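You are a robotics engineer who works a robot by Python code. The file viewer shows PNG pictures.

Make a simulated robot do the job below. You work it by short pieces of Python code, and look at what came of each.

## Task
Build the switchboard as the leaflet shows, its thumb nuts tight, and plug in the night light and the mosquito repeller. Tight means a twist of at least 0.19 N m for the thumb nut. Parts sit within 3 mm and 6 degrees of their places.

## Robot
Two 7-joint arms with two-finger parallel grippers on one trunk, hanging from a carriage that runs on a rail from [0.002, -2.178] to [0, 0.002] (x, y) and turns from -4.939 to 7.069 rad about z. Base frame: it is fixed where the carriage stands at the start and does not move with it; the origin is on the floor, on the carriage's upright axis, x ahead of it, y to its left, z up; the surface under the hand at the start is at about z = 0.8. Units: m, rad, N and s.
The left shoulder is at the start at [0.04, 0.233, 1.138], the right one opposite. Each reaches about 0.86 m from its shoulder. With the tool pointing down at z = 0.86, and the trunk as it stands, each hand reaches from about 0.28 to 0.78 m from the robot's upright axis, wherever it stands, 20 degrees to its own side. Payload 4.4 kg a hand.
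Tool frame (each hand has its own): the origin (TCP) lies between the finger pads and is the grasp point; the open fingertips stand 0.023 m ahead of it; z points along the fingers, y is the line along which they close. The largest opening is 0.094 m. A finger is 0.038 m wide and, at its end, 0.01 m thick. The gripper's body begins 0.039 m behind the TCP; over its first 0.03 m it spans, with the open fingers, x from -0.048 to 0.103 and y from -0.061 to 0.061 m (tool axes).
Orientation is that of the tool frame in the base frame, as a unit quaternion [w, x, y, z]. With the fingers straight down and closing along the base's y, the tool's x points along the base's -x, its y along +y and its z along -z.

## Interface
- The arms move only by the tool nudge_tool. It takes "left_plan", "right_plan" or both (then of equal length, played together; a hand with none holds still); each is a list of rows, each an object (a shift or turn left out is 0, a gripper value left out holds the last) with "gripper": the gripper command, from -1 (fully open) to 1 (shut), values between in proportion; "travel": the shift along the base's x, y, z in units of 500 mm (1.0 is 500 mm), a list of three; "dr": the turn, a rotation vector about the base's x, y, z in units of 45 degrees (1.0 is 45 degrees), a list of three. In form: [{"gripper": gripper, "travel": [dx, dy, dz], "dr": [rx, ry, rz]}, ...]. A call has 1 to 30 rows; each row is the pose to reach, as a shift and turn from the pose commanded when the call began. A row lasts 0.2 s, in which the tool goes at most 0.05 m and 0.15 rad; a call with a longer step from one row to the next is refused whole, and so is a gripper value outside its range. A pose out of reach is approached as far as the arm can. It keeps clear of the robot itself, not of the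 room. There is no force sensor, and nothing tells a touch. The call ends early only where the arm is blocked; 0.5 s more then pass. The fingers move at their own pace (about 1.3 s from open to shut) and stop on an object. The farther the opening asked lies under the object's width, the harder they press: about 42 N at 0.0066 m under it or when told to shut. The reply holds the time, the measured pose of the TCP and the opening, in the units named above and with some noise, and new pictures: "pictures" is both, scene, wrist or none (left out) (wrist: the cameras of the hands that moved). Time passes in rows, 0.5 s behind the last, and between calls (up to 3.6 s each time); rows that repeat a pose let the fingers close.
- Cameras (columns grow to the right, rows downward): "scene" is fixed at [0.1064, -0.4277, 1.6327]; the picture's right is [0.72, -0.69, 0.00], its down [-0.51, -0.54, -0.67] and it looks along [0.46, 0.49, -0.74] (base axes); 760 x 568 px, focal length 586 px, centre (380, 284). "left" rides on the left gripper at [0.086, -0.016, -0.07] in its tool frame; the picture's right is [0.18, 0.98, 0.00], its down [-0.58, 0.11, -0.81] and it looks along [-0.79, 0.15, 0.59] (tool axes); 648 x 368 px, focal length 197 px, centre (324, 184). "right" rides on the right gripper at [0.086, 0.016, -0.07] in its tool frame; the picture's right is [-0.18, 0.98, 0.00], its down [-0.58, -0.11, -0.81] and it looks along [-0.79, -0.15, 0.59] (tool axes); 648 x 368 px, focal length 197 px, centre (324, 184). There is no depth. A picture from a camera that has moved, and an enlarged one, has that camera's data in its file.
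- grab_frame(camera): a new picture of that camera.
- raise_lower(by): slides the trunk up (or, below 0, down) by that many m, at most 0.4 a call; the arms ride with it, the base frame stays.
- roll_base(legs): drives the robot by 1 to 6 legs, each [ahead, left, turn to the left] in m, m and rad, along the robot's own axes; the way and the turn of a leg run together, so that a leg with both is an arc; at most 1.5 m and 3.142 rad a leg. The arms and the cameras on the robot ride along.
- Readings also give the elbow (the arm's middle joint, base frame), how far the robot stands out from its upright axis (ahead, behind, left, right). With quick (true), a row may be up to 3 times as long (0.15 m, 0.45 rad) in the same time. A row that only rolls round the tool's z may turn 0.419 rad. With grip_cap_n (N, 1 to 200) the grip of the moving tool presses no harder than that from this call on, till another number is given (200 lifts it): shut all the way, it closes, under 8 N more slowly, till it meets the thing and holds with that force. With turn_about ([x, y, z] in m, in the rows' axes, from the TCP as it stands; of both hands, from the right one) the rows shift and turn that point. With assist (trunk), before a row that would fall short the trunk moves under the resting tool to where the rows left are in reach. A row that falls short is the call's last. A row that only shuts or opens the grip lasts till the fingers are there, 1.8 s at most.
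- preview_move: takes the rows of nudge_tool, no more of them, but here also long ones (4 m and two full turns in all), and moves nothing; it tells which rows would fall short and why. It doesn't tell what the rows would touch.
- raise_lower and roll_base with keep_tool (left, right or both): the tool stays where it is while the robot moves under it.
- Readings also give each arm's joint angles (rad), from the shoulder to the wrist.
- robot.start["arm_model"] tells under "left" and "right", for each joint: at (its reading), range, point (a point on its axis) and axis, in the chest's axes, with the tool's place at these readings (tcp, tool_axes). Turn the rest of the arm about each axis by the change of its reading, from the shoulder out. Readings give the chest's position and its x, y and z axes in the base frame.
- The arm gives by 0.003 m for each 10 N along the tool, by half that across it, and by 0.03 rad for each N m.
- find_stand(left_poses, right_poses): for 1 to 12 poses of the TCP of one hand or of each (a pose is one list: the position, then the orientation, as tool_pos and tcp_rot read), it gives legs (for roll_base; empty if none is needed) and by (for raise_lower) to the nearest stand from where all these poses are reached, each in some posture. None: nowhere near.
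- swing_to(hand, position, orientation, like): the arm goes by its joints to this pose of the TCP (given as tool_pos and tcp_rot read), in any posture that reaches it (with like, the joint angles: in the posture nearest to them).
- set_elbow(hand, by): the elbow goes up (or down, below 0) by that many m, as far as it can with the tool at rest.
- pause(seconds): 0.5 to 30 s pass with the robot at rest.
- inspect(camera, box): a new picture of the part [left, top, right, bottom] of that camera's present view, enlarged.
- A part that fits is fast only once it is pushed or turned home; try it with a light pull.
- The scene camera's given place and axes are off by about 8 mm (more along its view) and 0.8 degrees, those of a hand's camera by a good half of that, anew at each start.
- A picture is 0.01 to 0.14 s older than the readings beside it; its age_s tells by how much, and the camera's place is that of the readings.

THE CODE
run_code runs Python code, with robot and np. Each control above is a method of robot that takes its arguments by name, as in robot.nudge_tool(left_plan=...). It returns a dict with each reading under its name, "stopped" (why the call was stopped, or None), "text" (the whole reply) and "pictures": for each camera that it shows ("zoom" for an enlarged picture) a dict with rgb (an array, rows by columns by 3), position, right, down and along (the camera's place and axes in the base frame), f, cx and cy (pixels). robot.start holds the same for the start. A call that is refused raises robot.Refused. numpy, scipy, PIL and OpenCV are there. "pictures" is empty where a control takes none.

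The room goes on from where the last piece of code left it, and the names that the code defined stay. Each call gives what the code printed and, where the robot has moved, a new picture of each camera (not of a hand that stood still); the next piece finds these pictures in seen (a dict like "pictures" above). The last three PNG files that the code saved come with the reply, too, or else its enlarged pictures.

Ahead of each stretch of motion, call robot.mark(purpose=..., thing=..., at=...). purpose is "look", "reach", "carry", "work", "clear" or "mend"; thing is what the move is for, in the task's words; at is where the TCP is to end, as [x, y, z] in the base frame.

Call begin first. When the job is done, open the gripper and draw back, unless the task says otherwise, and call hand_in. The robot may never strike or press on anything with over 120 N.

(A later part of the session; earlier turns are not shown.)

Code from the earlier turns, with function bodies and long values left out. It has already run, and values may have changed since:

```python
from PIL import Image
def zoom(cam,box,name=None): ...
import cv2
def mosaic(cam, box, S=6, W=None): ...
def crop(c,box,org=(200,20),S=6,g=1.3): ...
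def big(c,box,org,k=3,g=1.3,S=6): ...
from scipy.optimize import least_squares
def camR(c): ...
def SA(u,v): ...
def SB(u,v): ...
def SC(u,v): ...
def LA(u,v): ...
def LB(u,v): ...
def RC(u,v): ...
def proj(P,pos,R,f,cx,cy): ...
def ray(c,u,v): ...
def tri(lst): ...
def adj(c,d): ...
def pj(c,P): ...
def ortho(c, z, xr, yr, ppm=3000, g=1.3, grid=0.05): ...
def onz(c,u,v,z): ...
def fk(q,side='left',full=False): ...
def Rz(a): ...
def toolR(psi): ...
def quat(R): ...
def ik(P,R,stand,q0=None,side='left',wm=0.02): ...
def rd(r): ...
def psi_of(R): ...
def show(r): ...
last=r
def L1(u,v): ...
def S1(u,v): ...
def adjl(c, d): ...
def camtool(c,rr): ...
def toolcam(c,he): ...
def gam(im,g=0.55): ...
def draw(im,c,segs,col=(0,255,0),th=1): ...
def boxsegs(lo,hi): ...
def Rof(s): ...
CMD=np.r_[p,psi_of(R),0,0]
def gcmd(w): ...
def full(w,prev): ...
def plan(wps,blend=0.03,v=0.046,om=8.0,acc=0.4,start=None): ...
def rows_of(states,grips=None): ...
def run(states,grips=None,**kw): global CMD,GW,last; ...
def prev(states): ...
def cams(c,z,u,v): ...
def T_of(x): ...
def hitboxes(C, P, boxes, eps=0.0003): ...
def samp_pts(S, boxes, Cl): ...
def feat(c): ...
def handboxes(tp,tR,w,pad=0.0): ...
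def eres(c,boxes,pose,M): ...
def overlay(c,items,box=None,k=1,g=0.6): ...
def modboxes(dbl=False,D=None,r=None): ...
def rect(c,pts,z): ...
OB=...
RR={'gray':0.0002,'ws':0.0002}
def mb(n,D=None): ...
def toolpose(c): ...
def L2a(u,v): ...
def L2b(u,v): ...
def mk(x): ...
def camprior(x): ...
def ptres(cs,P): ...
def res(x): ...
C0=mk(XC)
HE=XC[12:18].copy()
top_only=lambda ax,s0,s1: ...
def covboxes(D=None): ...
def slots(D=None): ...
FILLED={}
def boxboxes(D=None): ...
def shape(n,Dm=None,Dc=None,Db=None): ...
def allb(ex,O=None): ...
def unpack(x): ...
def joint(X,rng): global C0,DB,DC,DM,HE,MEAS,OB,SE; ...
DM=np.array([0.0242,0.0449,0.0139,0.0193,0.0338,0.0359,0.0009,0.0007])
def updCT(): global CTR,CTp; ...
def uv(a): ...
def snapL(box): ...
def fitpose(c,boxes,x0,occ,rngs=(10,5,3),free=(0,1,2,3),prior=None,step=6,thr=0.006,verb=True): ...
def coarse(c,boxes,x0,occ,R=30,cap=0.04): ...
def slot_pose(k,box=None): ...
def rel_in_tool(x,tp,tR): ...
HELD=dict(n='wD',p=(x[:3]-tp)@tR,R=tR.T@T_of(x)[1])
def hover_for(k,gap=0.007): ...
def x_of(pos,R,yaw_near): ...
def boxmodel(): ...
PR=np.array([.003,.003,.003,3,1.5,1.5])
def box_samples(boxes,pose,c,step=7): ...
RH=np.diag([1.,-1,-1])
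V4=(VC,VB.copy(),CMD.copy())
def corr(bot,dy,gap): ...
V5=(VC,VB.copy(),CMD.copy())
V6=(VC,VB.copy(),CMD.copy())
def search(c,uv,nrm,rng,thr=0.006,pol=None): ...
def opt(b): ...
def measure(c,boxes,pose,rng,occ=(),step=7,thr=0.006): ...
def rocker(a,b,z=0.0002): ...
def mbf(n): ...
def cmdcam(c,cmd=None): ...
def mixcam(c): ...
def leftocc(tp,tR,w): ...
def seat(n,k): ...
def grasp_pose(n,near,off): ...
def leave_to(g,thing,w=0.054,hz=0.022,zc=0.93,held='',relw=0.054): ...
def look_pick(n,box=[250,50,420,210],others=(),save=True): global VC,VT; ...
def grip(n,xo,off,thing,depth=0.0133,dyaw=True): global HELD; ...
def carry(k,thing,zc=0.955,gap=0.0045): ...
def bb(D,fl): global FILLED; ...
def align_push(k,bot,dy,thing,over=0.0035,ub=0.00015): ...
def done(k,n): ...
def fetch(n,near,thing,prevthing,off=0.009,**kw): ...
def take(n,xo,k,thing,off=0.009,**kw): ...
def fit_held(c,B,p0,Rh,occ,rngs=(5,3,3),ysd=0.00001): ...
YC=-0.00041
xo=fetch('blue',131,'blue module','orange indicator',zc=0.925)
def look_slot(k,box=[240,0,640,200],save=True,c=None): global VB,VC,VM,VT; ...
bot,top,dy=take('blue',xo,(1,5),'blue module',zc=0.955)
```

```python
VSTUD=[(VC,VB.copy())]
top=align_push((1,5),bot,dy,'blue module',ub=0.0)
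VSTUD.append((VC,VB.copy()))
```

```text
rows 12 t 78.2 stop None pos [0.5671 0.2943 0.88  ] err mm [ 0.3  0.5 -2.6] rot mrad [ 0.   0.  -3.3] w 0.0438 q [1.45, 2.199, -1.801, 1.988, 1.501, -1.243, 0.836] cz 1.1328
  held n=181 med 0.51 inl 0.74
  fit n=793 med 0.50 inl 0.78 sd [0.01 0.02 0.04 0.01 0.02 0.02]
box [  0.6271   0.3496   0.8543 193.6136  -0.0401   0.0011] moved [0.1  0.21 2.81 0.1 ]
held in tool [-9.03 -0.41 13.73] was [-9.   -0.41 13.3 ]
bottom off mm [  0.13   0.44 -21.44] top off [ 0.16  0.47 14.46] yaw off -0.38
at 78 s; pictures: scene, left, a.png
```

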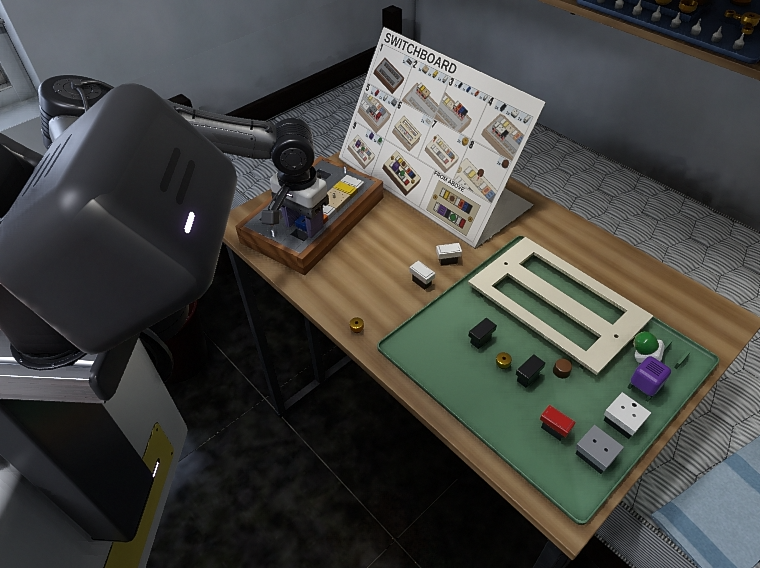

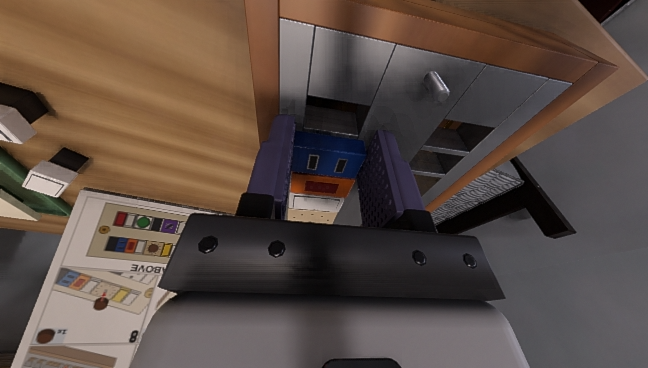

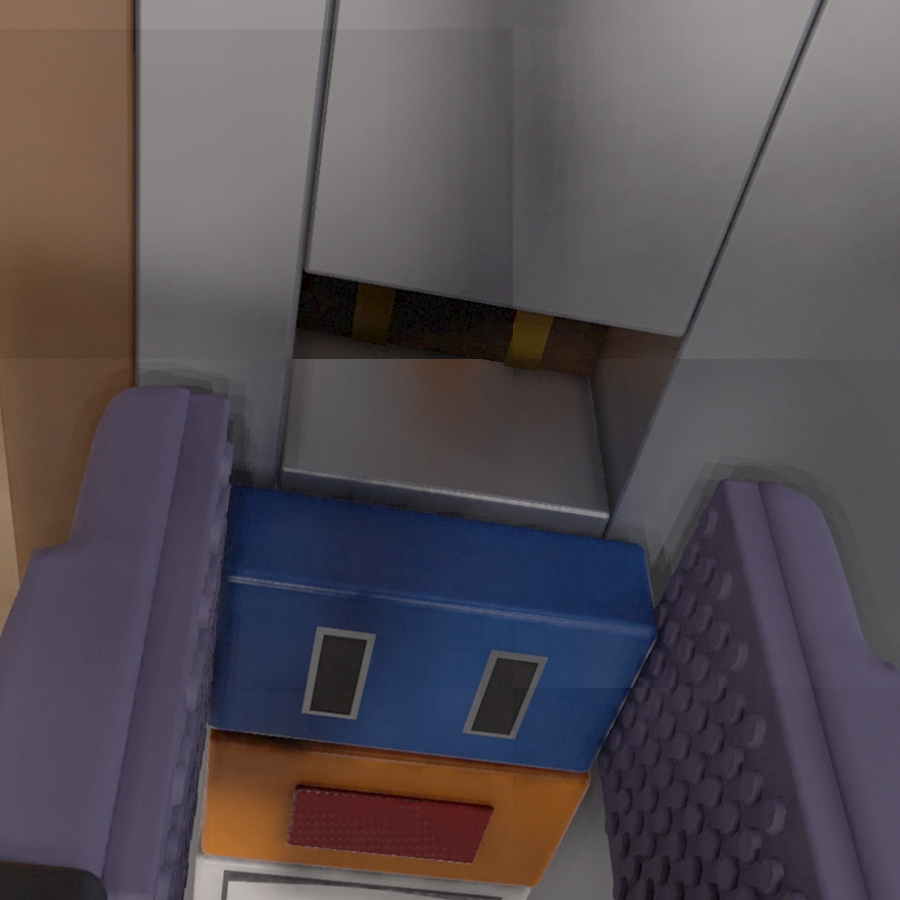

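```python
done((1,5),'blue')
for n in('b1','b2'): RR[n]=0.0006
xo=fetch('b1',90,'black blank','blue module',off=0.008,zc=0.925)
```

```text
rows 1 t 79.3 stop None pos [0.5673 0.2946 0.8826] err mm [0.5 0.8 0. ] rot mrad [ 0.2 -2.  -3.3] w 0.054 q [1.449, 2.201, -1.794, 1.991, 1.504, -1.248, 0.836] cz 1.1331
rows 17 t 83.2 stop None pos [ 0.637  -0.0911  0.8776] err mm [-0.7  0.1 -0.3] rot mrad [0. 0. 1.] w 0.054 q [1.326, 1.255, -1.552, 1.813, 1.445, -1.382, -0.201] cz 1.1397
  fit n=255 med 0.48 inl 0.84 sd [0.02 0.06 0.07 0.07]
b1 shift [ 0.63 -1.69 -1.05  0.08] in tool [-9.68  0.66 35.55] yaw rel -0.01
at 83 s; pictures: scene, left, a.png
```

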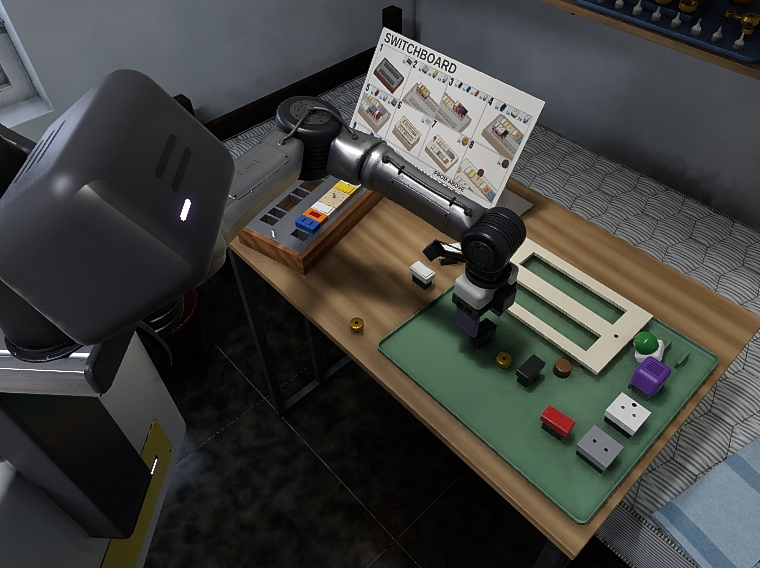

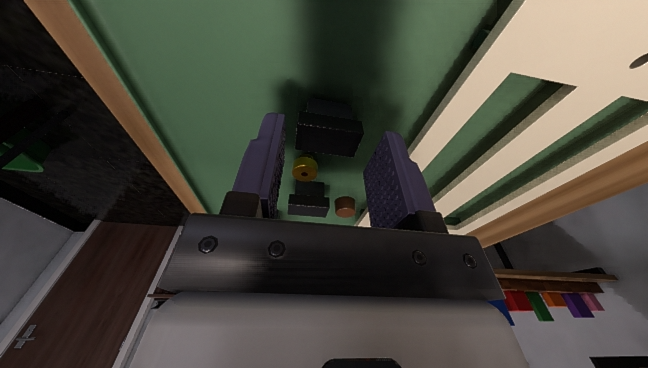

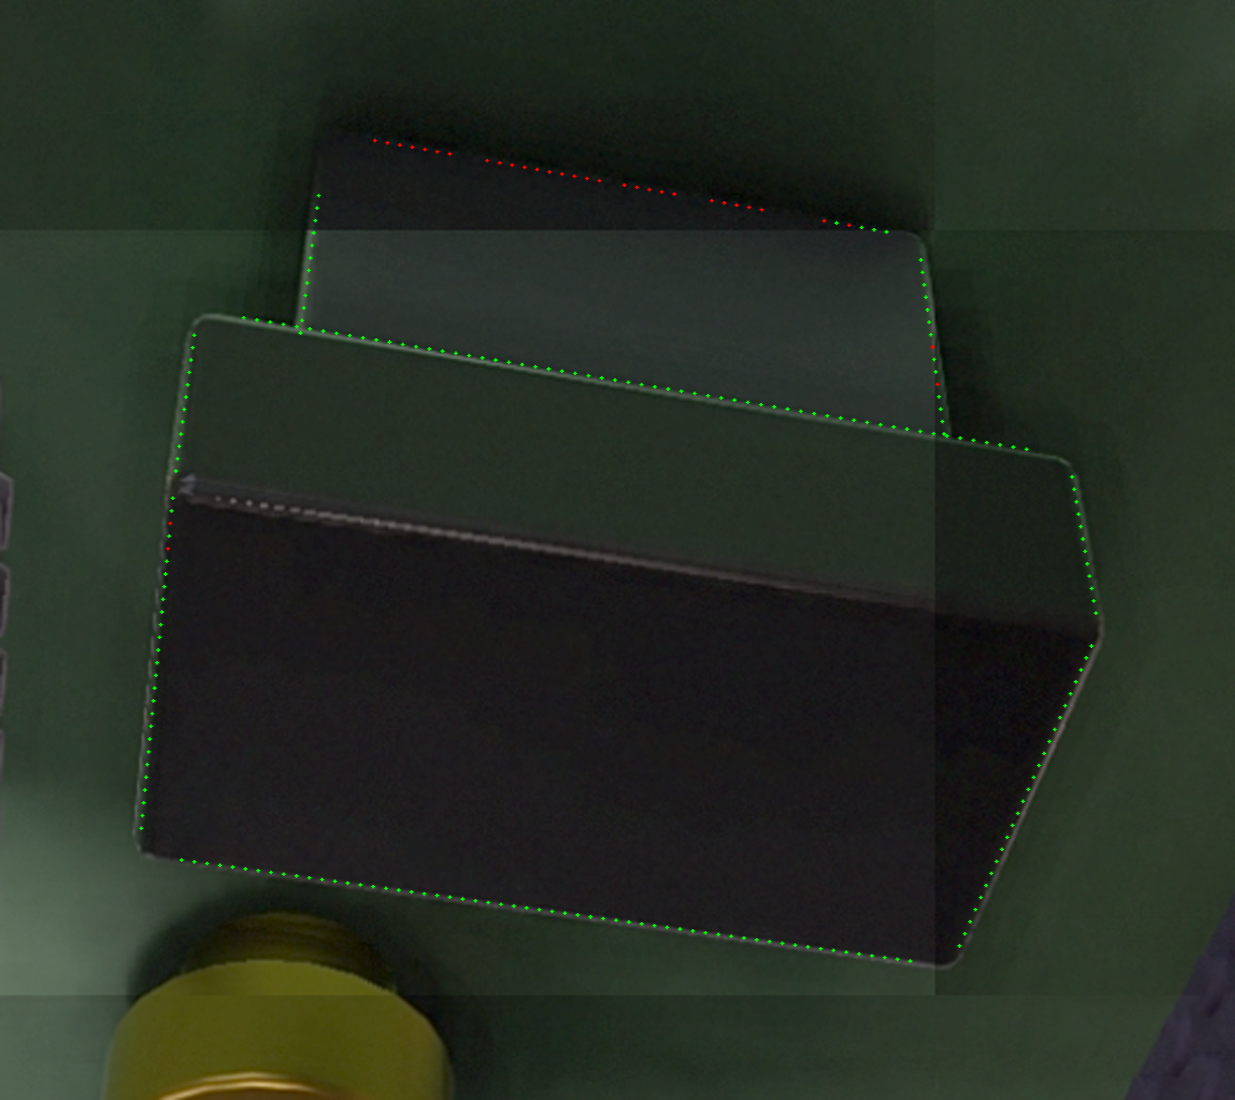

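```python
def along(c,x,z):
    x=x.copy();d=x[:3]-c['position'];x[:3]=c['position']+d*(z-c['position'][2])/d[2];return x
xo=along(VC,xo,0.8437);print((xo[:3]-VT[0])@VT[1])
r=grip('b1',xo,0.008,'black blank');assert 0.042<r['left_width']<0.0455
def z_from_cover():
    c=mixcam(snapL([380,0,648,240]));tp,tR=toolpose(c);o=handboxes(tp,tR,0.0437)+allb('cover')
    y,M=fitpose(c,covboxes(),coarse(c,covboxes(),OB['cover'],o),o,rngs=(6,4,3),free=range(6),prior=PR)
    pc,Rc=T_of(y);h=((tp-pc)@Rc)[2];print('cover',y,'tcp above cover',h,'module top in tool z',h-0.0122)
    Image.fromarray(overlay(c,[(covboxes(),T_of(y),M)],k=None)).save('b.png');return h-0.0122
zc_=z_from_cover()
```

```text
[-0.0085  0.0004  0.0342]
rows 5 t 85.5 stop None pos [ 0.6385 -0.0916  0.8568] err mm [-0.   0.1 -0.2] rot mrad [0.  0.  1.2] w 0.0435 q [1.29, 1.239, -1.562, 1.789, 1.424, -1.34, -0.202] cz 1.1397
  fit n=354 med 0.22 inl 0.83 sd [0.14 0.04 0.09 0.04 0.03 0.03]
cover [ 0.7962 -0.1416  0.8311 90.2289  0.1545 -0.2368] tcp above cover 0.026379391595151767 module top in tool z 0.014179391595151766
at 86 s; pictures: scene, left, b.png
```

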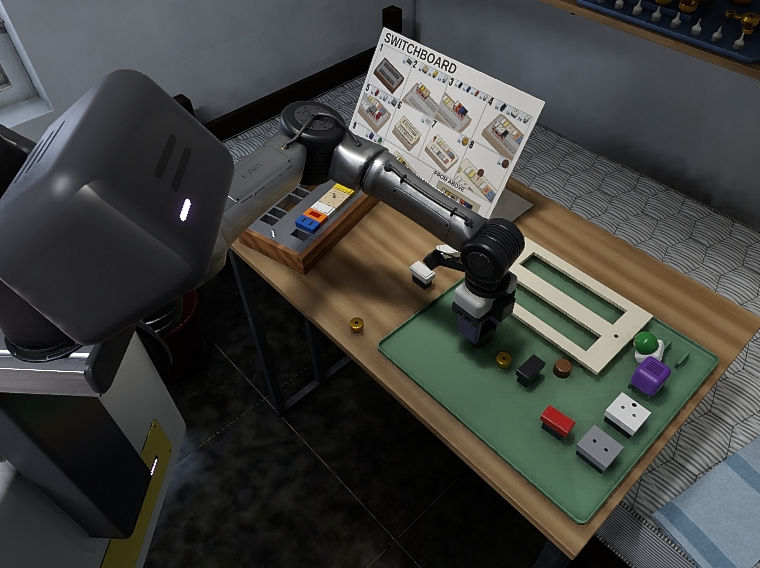

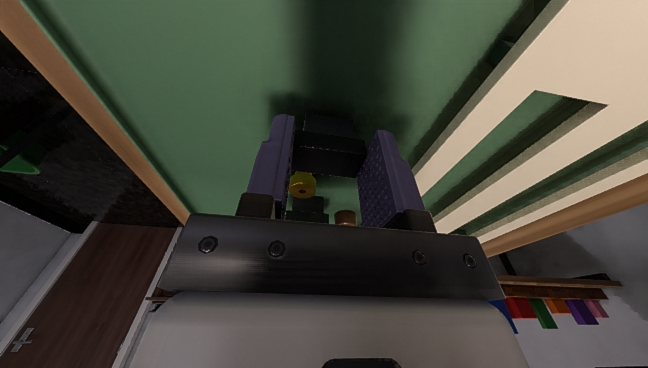

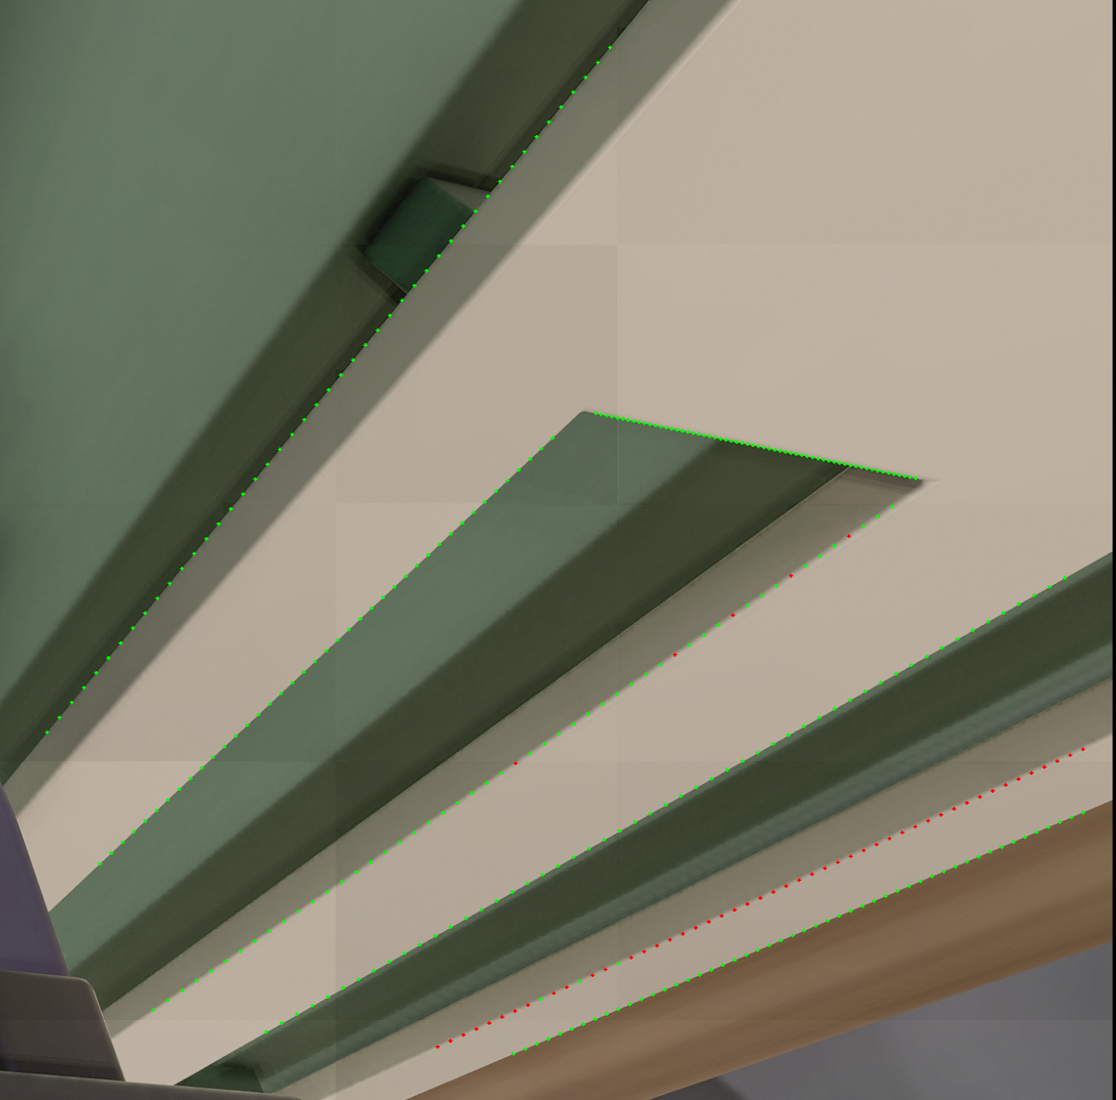

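```python
HELD['p'][2]=0.0137;HELD['p'][0]=-0.0078
r=carry((1,6),'black blank')
bot,top,dy=look_slot((1,6))
Image.fromarray(cv2.resize(gam(VC['rgb'][480:1120,250:830],0.5),None,fx=2,fy=2,interpolation=cv2.INTER_CUBIC)).save('b.png')
```

```text
rows 18 t 89.6 stop None pos [0.5429 0.289  0.9072] err mm [-0.9  0.3  1.4] rot mrad [-2.  -0.2 -3. ] w 0.0435 q [1.424, 2.26, -1.747, 2.082, 1.51, -1.271, 0.869] cz 1.1398
  held n=243 med 0.32 inl 0.65
  fit n=574 med 0.53 inl 0.68 sd [0.02 0.03 0.05 0.02 0.04 0.03]
box [  0.6271   0.3487   0.8517 193.4405  -0.169   -0.1382] moved [-0.04 -0.84  0.21 -0.17]
held in tool [-7.99 -0.41 13.38] was [-7.8  -0.41 13.7 ]
bottom off mm [-0.59 -0.43  4.78] top off [-0.62 -0.36 40.68] yaw off -0.04
at 90 s; pictures: scene, left, a.png, b.png
```

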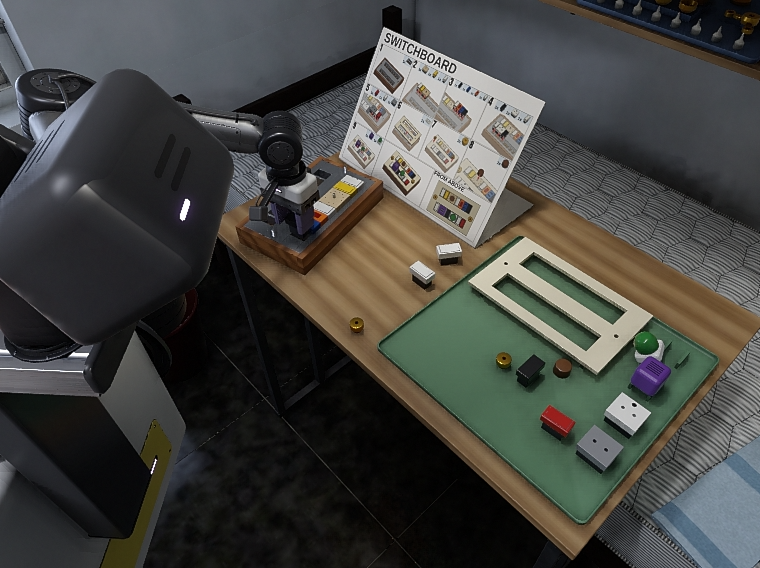

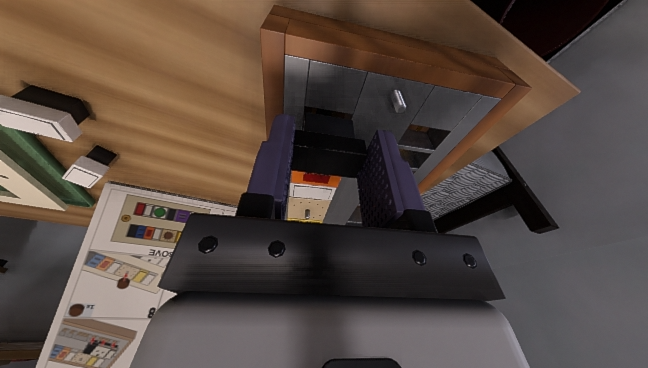

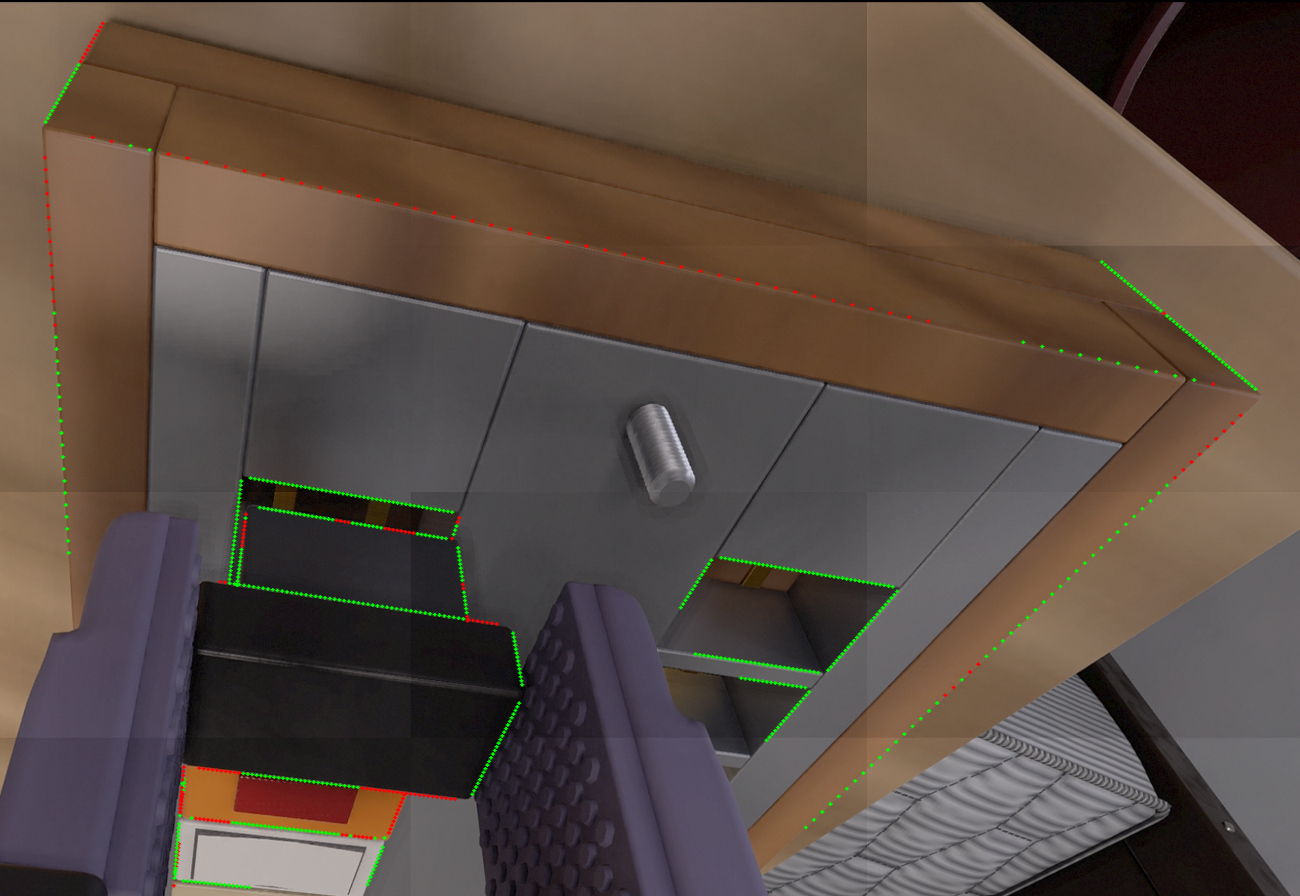

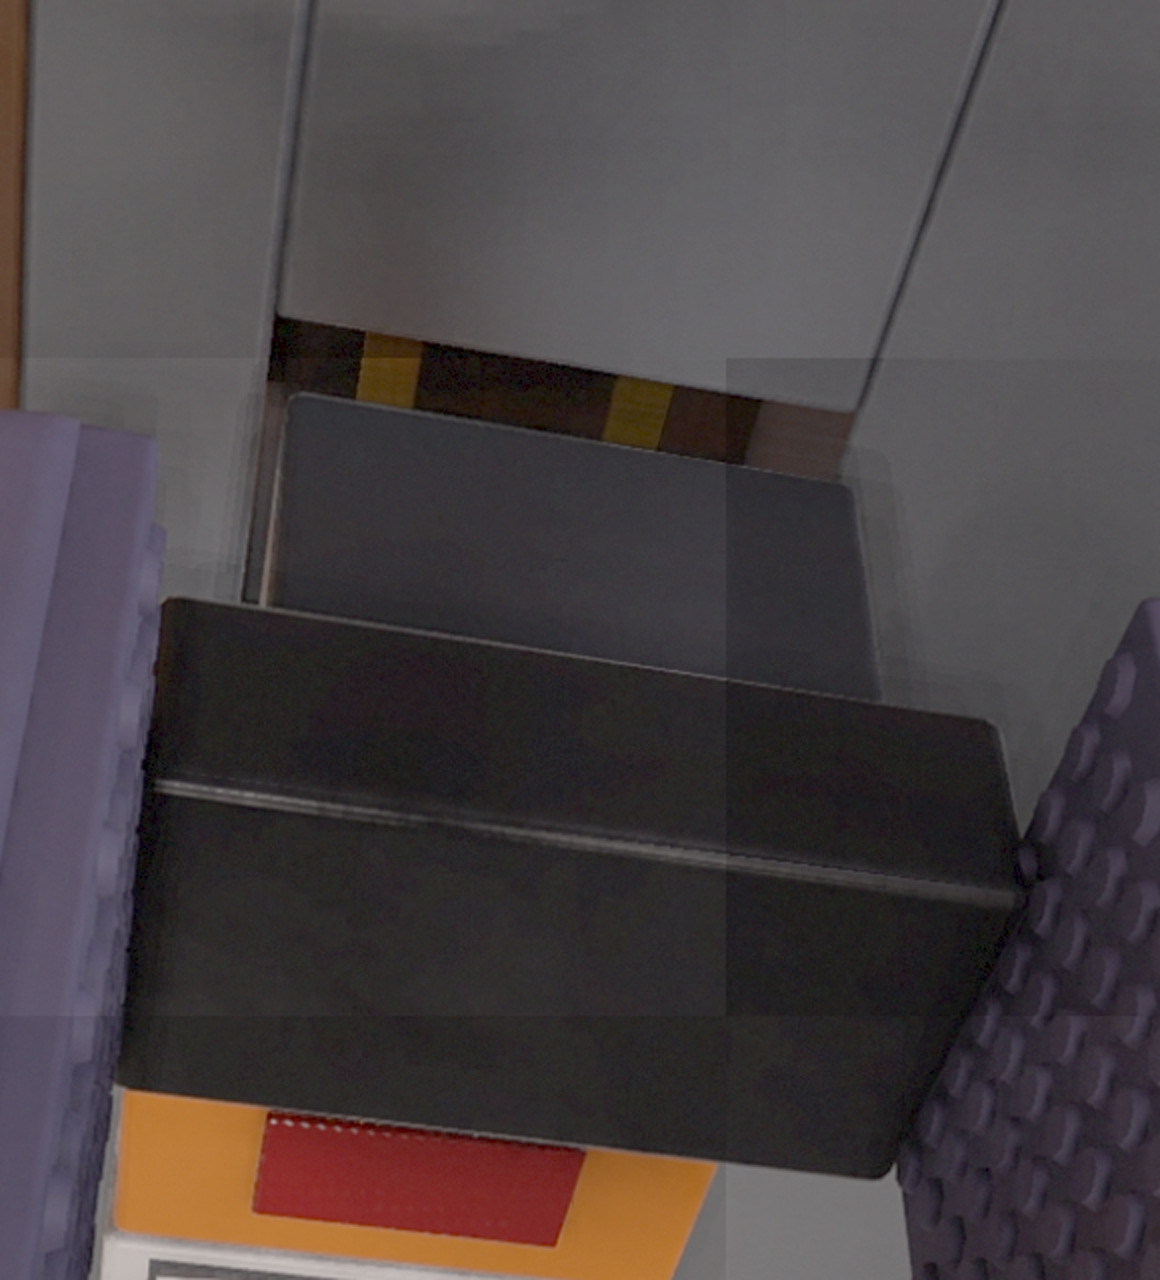

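```python
VSTUD.append((VC,VB.copy()))
top=align_push((1,6),bot,dy,'black blank',ub=0.0)
VSTUD.append((VC,VB.copy()))
```

```text
rows 2 t 90.3 stop None pos [0.5429 0.289  0.9043] err mm [-0.4  0.9  1.3] rot mrad [-2.  -0.2 -3. ] w 0.0435 q [1.424, 2.258, -1.756, 2.084, 1.506, -1.264, 0.873] cz 1.1398
  held n=231 med 0.37 inl 0.70
  fit n=555 med 0.64 inl 0.69 sd [0.02 0.03 0.05 0.02 0.04 0.03]
box [  0.6268   0.3494   0.8516 193.5841  -0.1625  -0.2015] moved [-0.29 -0.17  0.05 -0.03]
held in tool [-7.75 -0.41 13.47] was [-7.8  -0.41 13.7 ]
bottom off mm [0.26 0.47 2.15] top off [ 0.19  0.55 38.05] yaw off -0.12
rows 12 t 92.8 stop None pos [0.5432 0.2887 0.8787] err mm [-0.2  0.2 -2.7] rot mrad [ 0.2 -2.  -3. ] w 0.0435 q [1.464, 2.236, -1.859, 2.059, 1.449, -1.211, 0.885] cz 1.1455
  held n=174 med 0.57 inl 0.68
  fit n=481 med 0.39 inl 0.70 sd [0.01 0.02 0.05 0.02 0.03 0.03]
box [  0.6267   0.3494   0.8544 193.6271  -0.0882  -0.0679] moved [-0.41 -0.13  2.9   0.01]
held in tool [-8.25 -0.4  13.57] was [-7.8  -0.41 13.7 ]
bottom off mm [ -0.61   0.   -22.53] top off [-0.52  0.08 13.37] yaw off -0.14
at 93 s; pictures: scene, left, a.png
```

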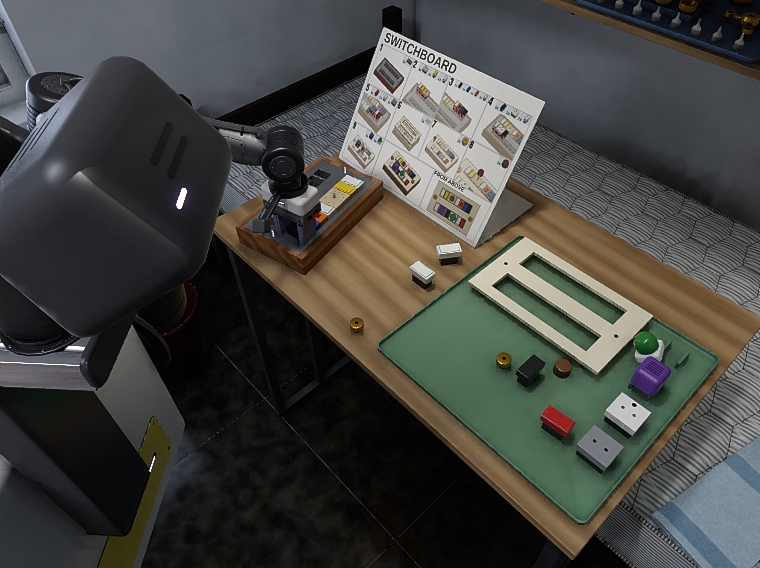

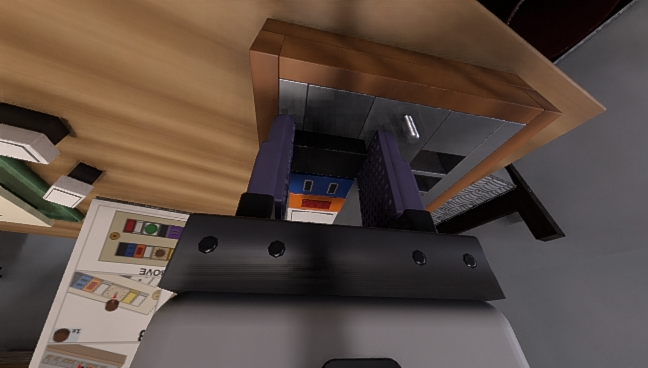

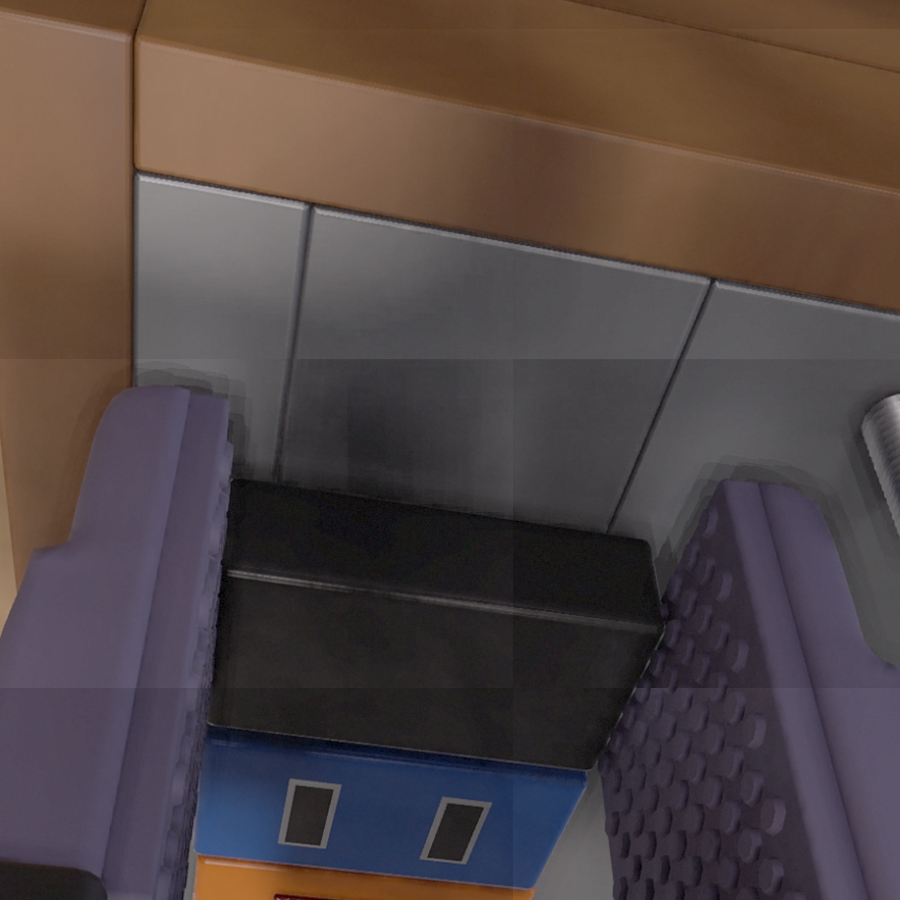

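```python
done((1,6),'b1');OB['box'][3]=193.56
xo=fetch('wB',180,'white switch','black blank',zc=0.925,relw=0.050)
```

```text
rows 1 t 93.6 stop None pos [0.5437 0.2878 0.8816] err mm [ 0.3 -0.7  0.2] rot mrad [-1.5 -4.2 -3. ] w 0.0499 q [1.463, 2.238, -1.854, 2.065, 1.449, -1.213, 0.887] cz 1.1459
rows 10 t 96.0 stop None pos [0.6546 0.0689 0.8755] err mm [0.3 0.6 1.5] rot mrad [6.  2.  0.5] w 0.0539 q [1.325, 1.607, -1.635, 1.868, 1.485, -1.278, 1.089] cz 1.1413
  fit n=398 med 0.22 inl 0.90 sd [0.03 0.01 0.04 0.04]
wB shift [ 0.56 -1.21  0.12  0.04] in tool [-9.56 -1.44 34.37] yaw rel -0.05
at 96 s; pictures: scene, left, a.png
```

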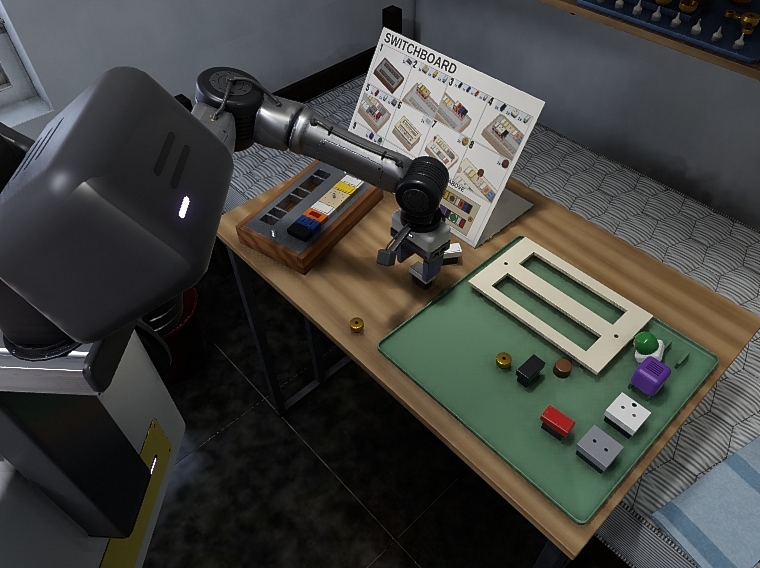

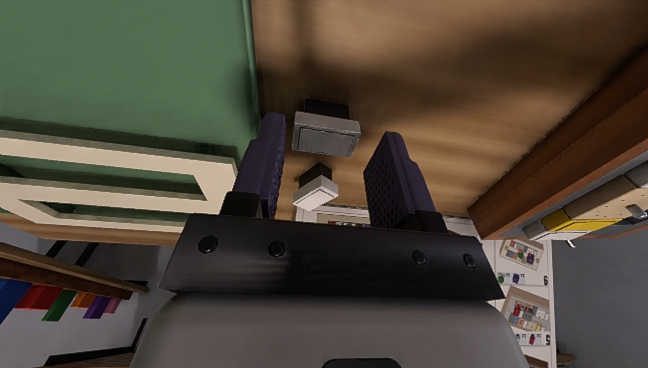

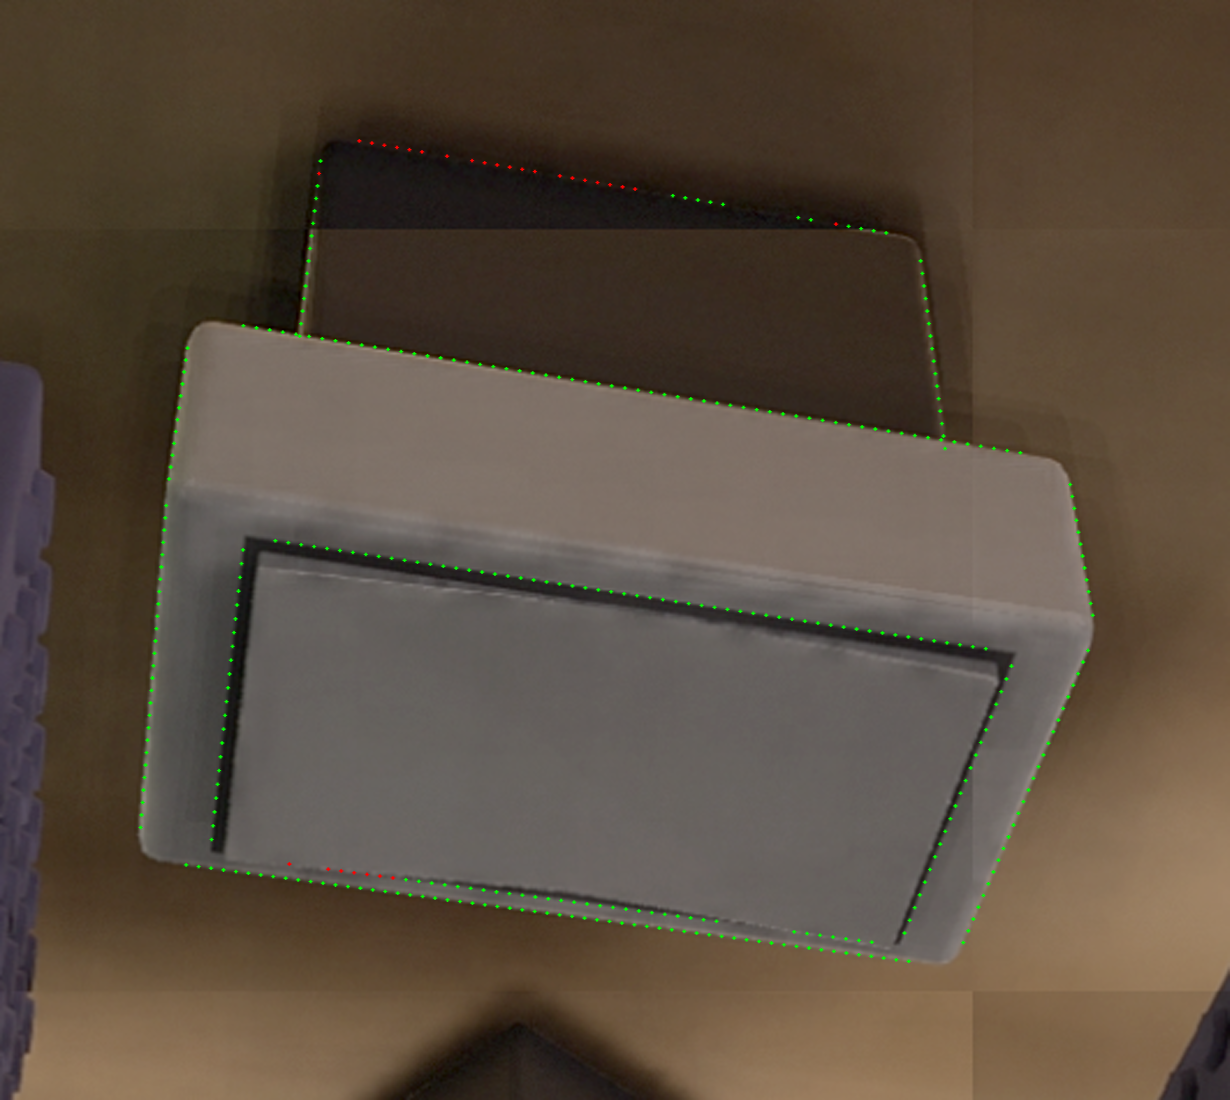

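```python
look_slot.__defaults__=([40,0,450,200],True,None)
bot,top,dy=take('wB',xo,(-1,0),'white switch',zc=0.955)
```

```text
rows 5 t 98.3 stop None pos [0.6544 0.0675 0.8541] err mm [-0.5  0.   1.2] rot mrad [6.  2.  1.3] w 0.0437 q [1.29, 1.585, -1.656, 1.845, 1.47, -1.222, 1.093] cz 1.1413
rows 13 t 101.3 stop None pos [0.6926 0.4078 0.9063] err mm [-0.9  0.7  1.2] rot mrad [ 7.9  0.9 -2.1] w 0.0437 q [1.477, 1.967, -1.775, 1.288, 1.682, -1.304, 0.353] cz 1.1461
  held n=377 med 0.48 inl 0.91
  fit n=832 med 0.61 inl 0.60 sd [0.01 0.01 0.02 0.01 0.02 0.02]
box [  0.6272   0.3488   0.852  193.5422   0.0063   0.2697] moved [ 0.5  -0.6   0.46 -0.02]
held in tool [-8.92 -0.41 13.11] was [-9.   -0.41 13.3 ]
bottom off mm [ 0.38 -1.11  4.44] top off [ 0.6  -0.86 40.33] yaw off -0.06
at 101 s; pictures: scene, left, a.png
```

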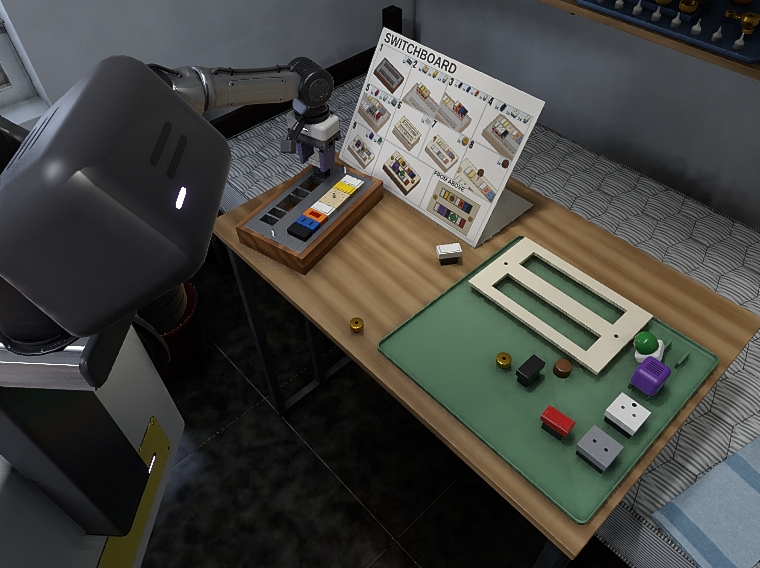

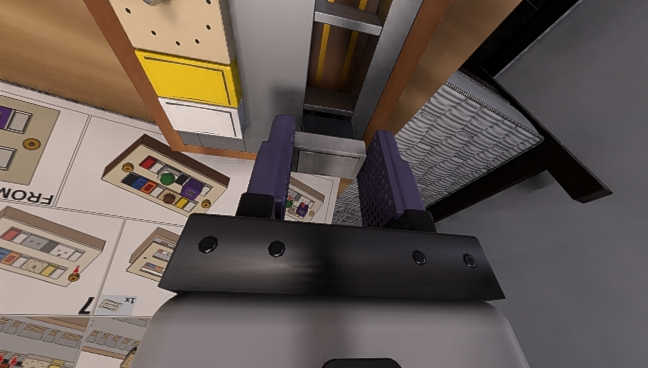

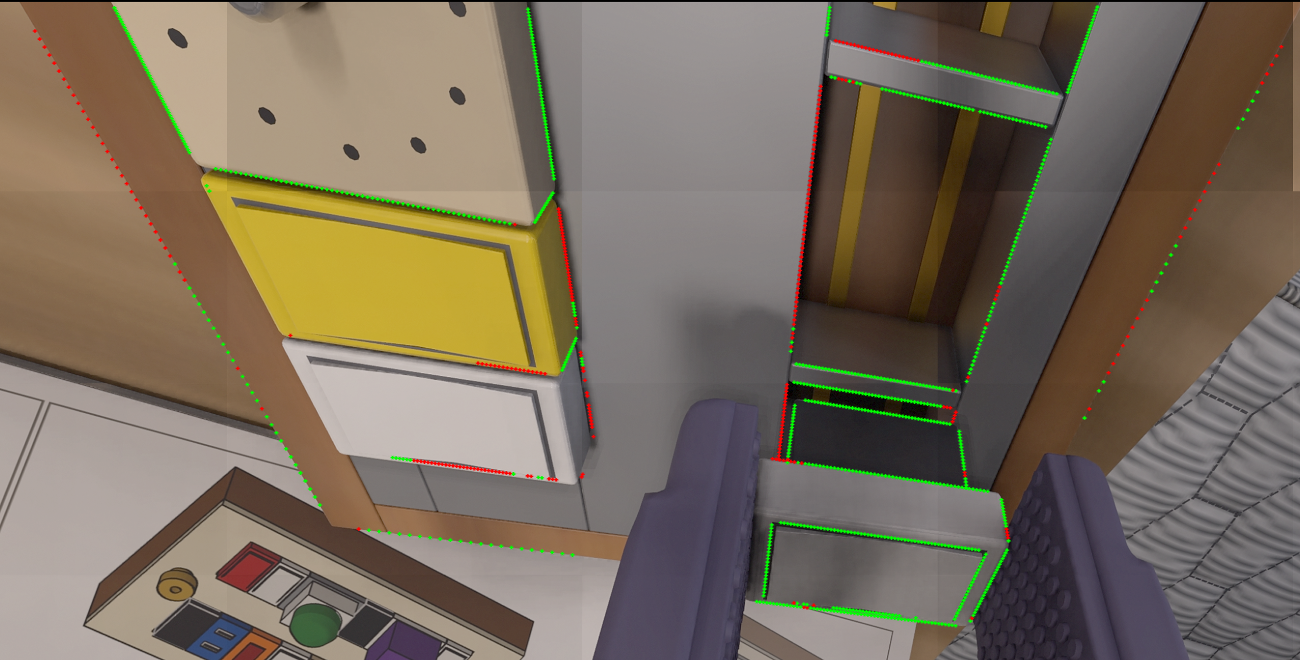

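```python
def boxmodel():
    B=boxboxes()
    for k,n in FILLED.items():
        u,v,w=slots()[k];b=mb(n)[0];B.append((np.array(b[0])+[u,v,DM[2]],np.array(b[1])+[u,v,DM[2]],b[2],{'w':0.2}))
    return B
bot,top,dy=look_slot((-1,0),c=VC)
top=align_push((-1,0),bot,dy,'white switch',ub=0.0)
```

```text
held n=377 med 0.48 inl 0.91
  fit n=847 med 0.67 inl 0.64 sd [0.02 0.02 0.05 0.02 0.02 0.03]
box [  0.6273   0.349    0.8517 193.558   -0.0475   0.1218] moved [ 0.58 -0.46  0.14 -0.  ]
held in tool [-8.92 -0.41 13.11] was [-9.   -0.41 13.3 ]
bottom off mm [ 0.47 -0.97  4.63] top off [ 0.61 -0.67 40.53] yaw off -0.08
rows 2 t 102.0 stop None pos [0.6954 0.4069 0.9034] err mm [1.2 0.6 0.9] rot mrad [ 7.9  0.9 -2.1] w 0.0437 q [1.478, 1.962, -1.784, 1.285, 1.686, -1.297, 0.353] cz 1.1461
  held n=371 med 0.44 inl 0.91
  fit n=851 med 0.56 inl 0.64 sd [0.02 0.02 0.04 0.02 0.02 0.03]
box [  0.6273   0.3488   0.8517 193.5663  -0.1064   0.1102] moved [ 0.61 -0.61  0.14  0.01]
held in tool [-8.93 -0.41 13.11] was [-9.   -0.41 13.3 ]
bottom off mm [-0.01 -0.11  2.03] top off [ 0.12  0.21 37.93] yaw off -0.08
rows 12 t 104.6 stop None pos [0.6942 0.4069 0.879 ] err mm [-0.   0.7 -1.9] rot mrad [ 9.9  1.2 -0.1] w 0.0437 q [1.482, 1.943, -1.859, 1.269, 1.71, -1.23, 0.347] cz 1.1459
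  held n=311 med 0.48 inl 0.75
  fit n=772 med 0.75 inl 0.59 sd [0.02 0.01 0.04 0.02 0.03 0.02]
box [  0.6271   0.3486   0.8548 193.4793  -0.2661   0.3084] moved [ 0.39 -0.83  3.21 -0.08]
held in tool [-8.94 -0.41 13.08] was [-9.   -0.41 13.3 ]
bottom off mm [ -0.43  -0.5  -22.09] top off [-0.11 -0.06 13.8 ] yaw off 0.12
at 105 s; pictures: scene, left, a.png
```

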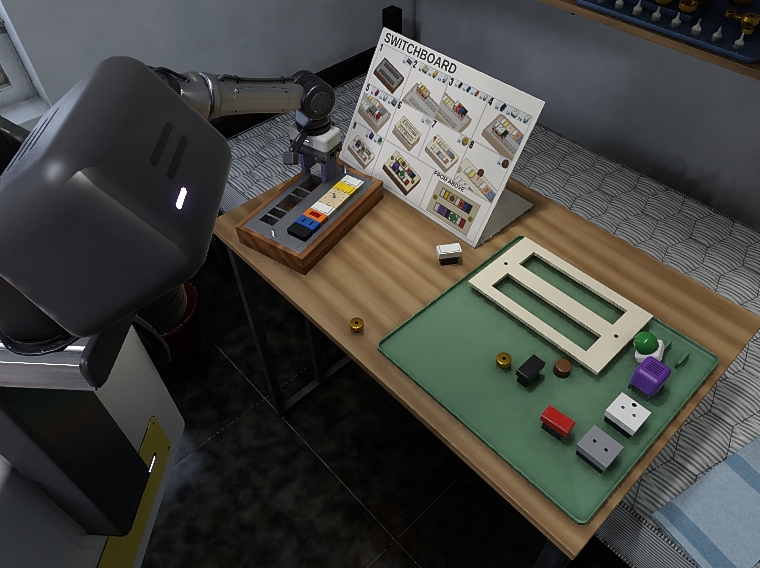

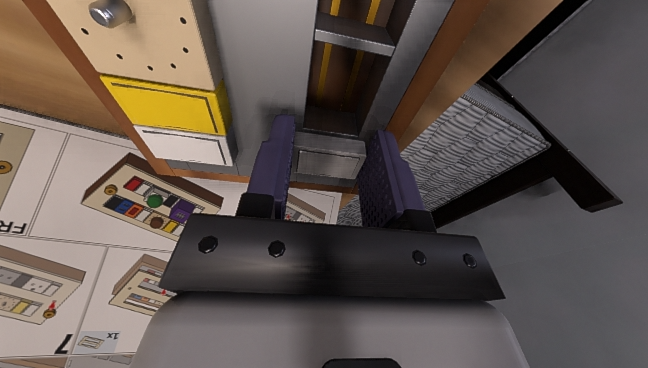

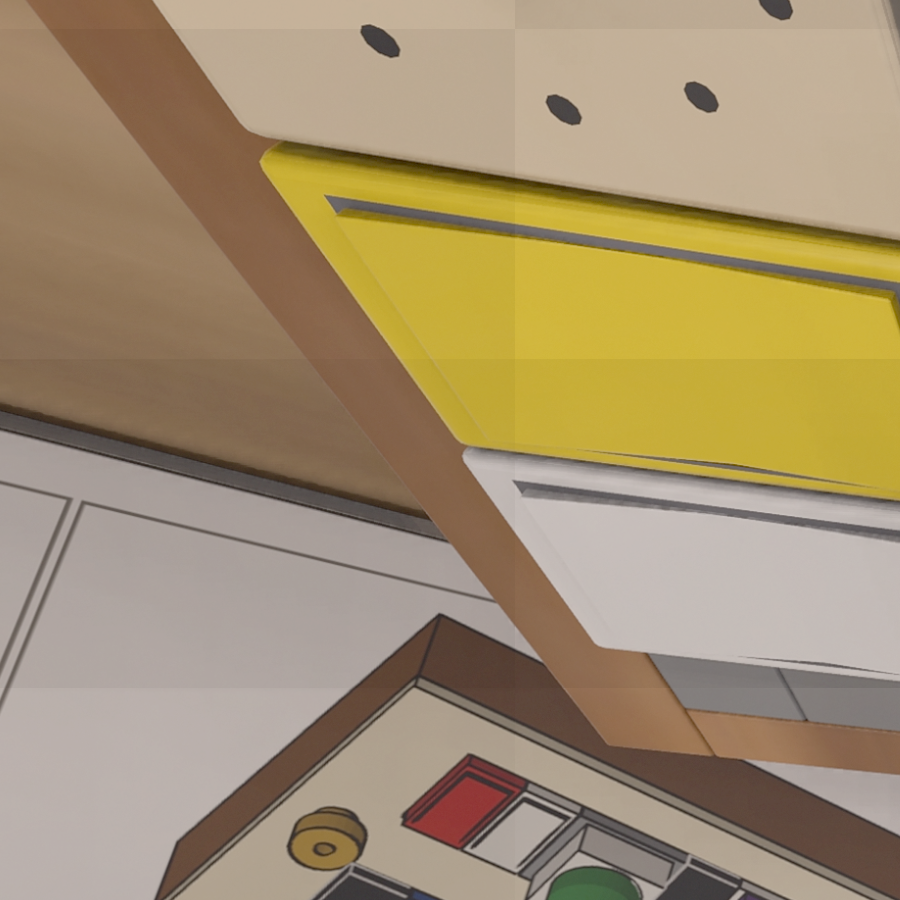

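```python
done((-1,0),'wB')
def S1b(u,v): return (C0['S1'],u/2+(600-370)*6,v/2+(315-260)*6)
def Rb(u,v): return (C0['R'],u/3+(290-220)*6,v/3+600)
def Lb(u,v): return (C0['L'],u/3+300,v/3+630)
vent=[tri([S1b(*a),Rb(*b),Lb(*c_)]) for a,b,c_ in[((706,735),(285,545),(273,555)),((550,631),(454,519),(485,583)),((623,551),(483,630),(598,690)),((777,653),(316,654),(392,665))]]
print(np.array(vent))
DP=np.array([0.044,0.046,0.040,0.005]);xp=np.r_[np.mean(vent,0)+[-0.003,0,0],-90,0,0]
def purb(D=None):
    D=DP if D is None else D;return [([-D[0]/2,-D[1]/2,-D[2]],[D[0]/2,D[1]/2,0],D[3])]
VV=[C0['S1'],C0['R'],C0['L'],C0['L1']]
for rng in(20,12,6,4,3):
    Ms=[measure(c,purb(),T_of(xp),rng,step=5) for c in VV]
    f=lambda d:np.concatenate([eres(c,purb(DP+d[4:]*1e-3),T_of(xp+np.r_[d[:3]*1e-3,d[3],0,0]),M) for c,M in zip(VV,Ms)])
    s=least_squares(f,np.zeros(8),loss='cauchy',f_scale=0.2*rng);DP=DP+s.x[4:]*1e-3;xp=xp+np.r_[s.x[:3]*1e-3,s.x[3],0,0]
print(xp,DP,np.median(abs(s.fun)))
ims=[overlay(c,[(purb(),T_of(xp),M)],k=1.6) for c,M in zip(VV,Ms)];H=max(i.shape[0] for i in ims)
Image.fromarray(np.hstack([np.pad(i,((0,H-i.shape[0]),(0,0),(0,0))) for i in ims[:3]])).save('a.png')
g=grasp_pose('ws',270,0.0);print(g)
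prev(plan([[CMD[0],CMD[1],0.94,CMD[3]],[g[0],g[1],0.94,g[3]],g],blend=[0.025,0.035]))
```

```text
[[ 0.7457 -0.3516  0.8657]
 [ 0.7458 -0.3299  0.8656]
 [ 0.7634 -0.3299  0.8657]
 [ 0.7631 -0.3516  0.866 ]]
[  0.7543  -0.3407   0.8662 -89.9723   0.       0.    ] [0.0421 0.0441 0.0432 0.0094] 0.16979821213333293
[  0.6749  -0.3518   0.8559 270.0932]
every row is in reach
at 105 s; pictures: scene, a.png
```

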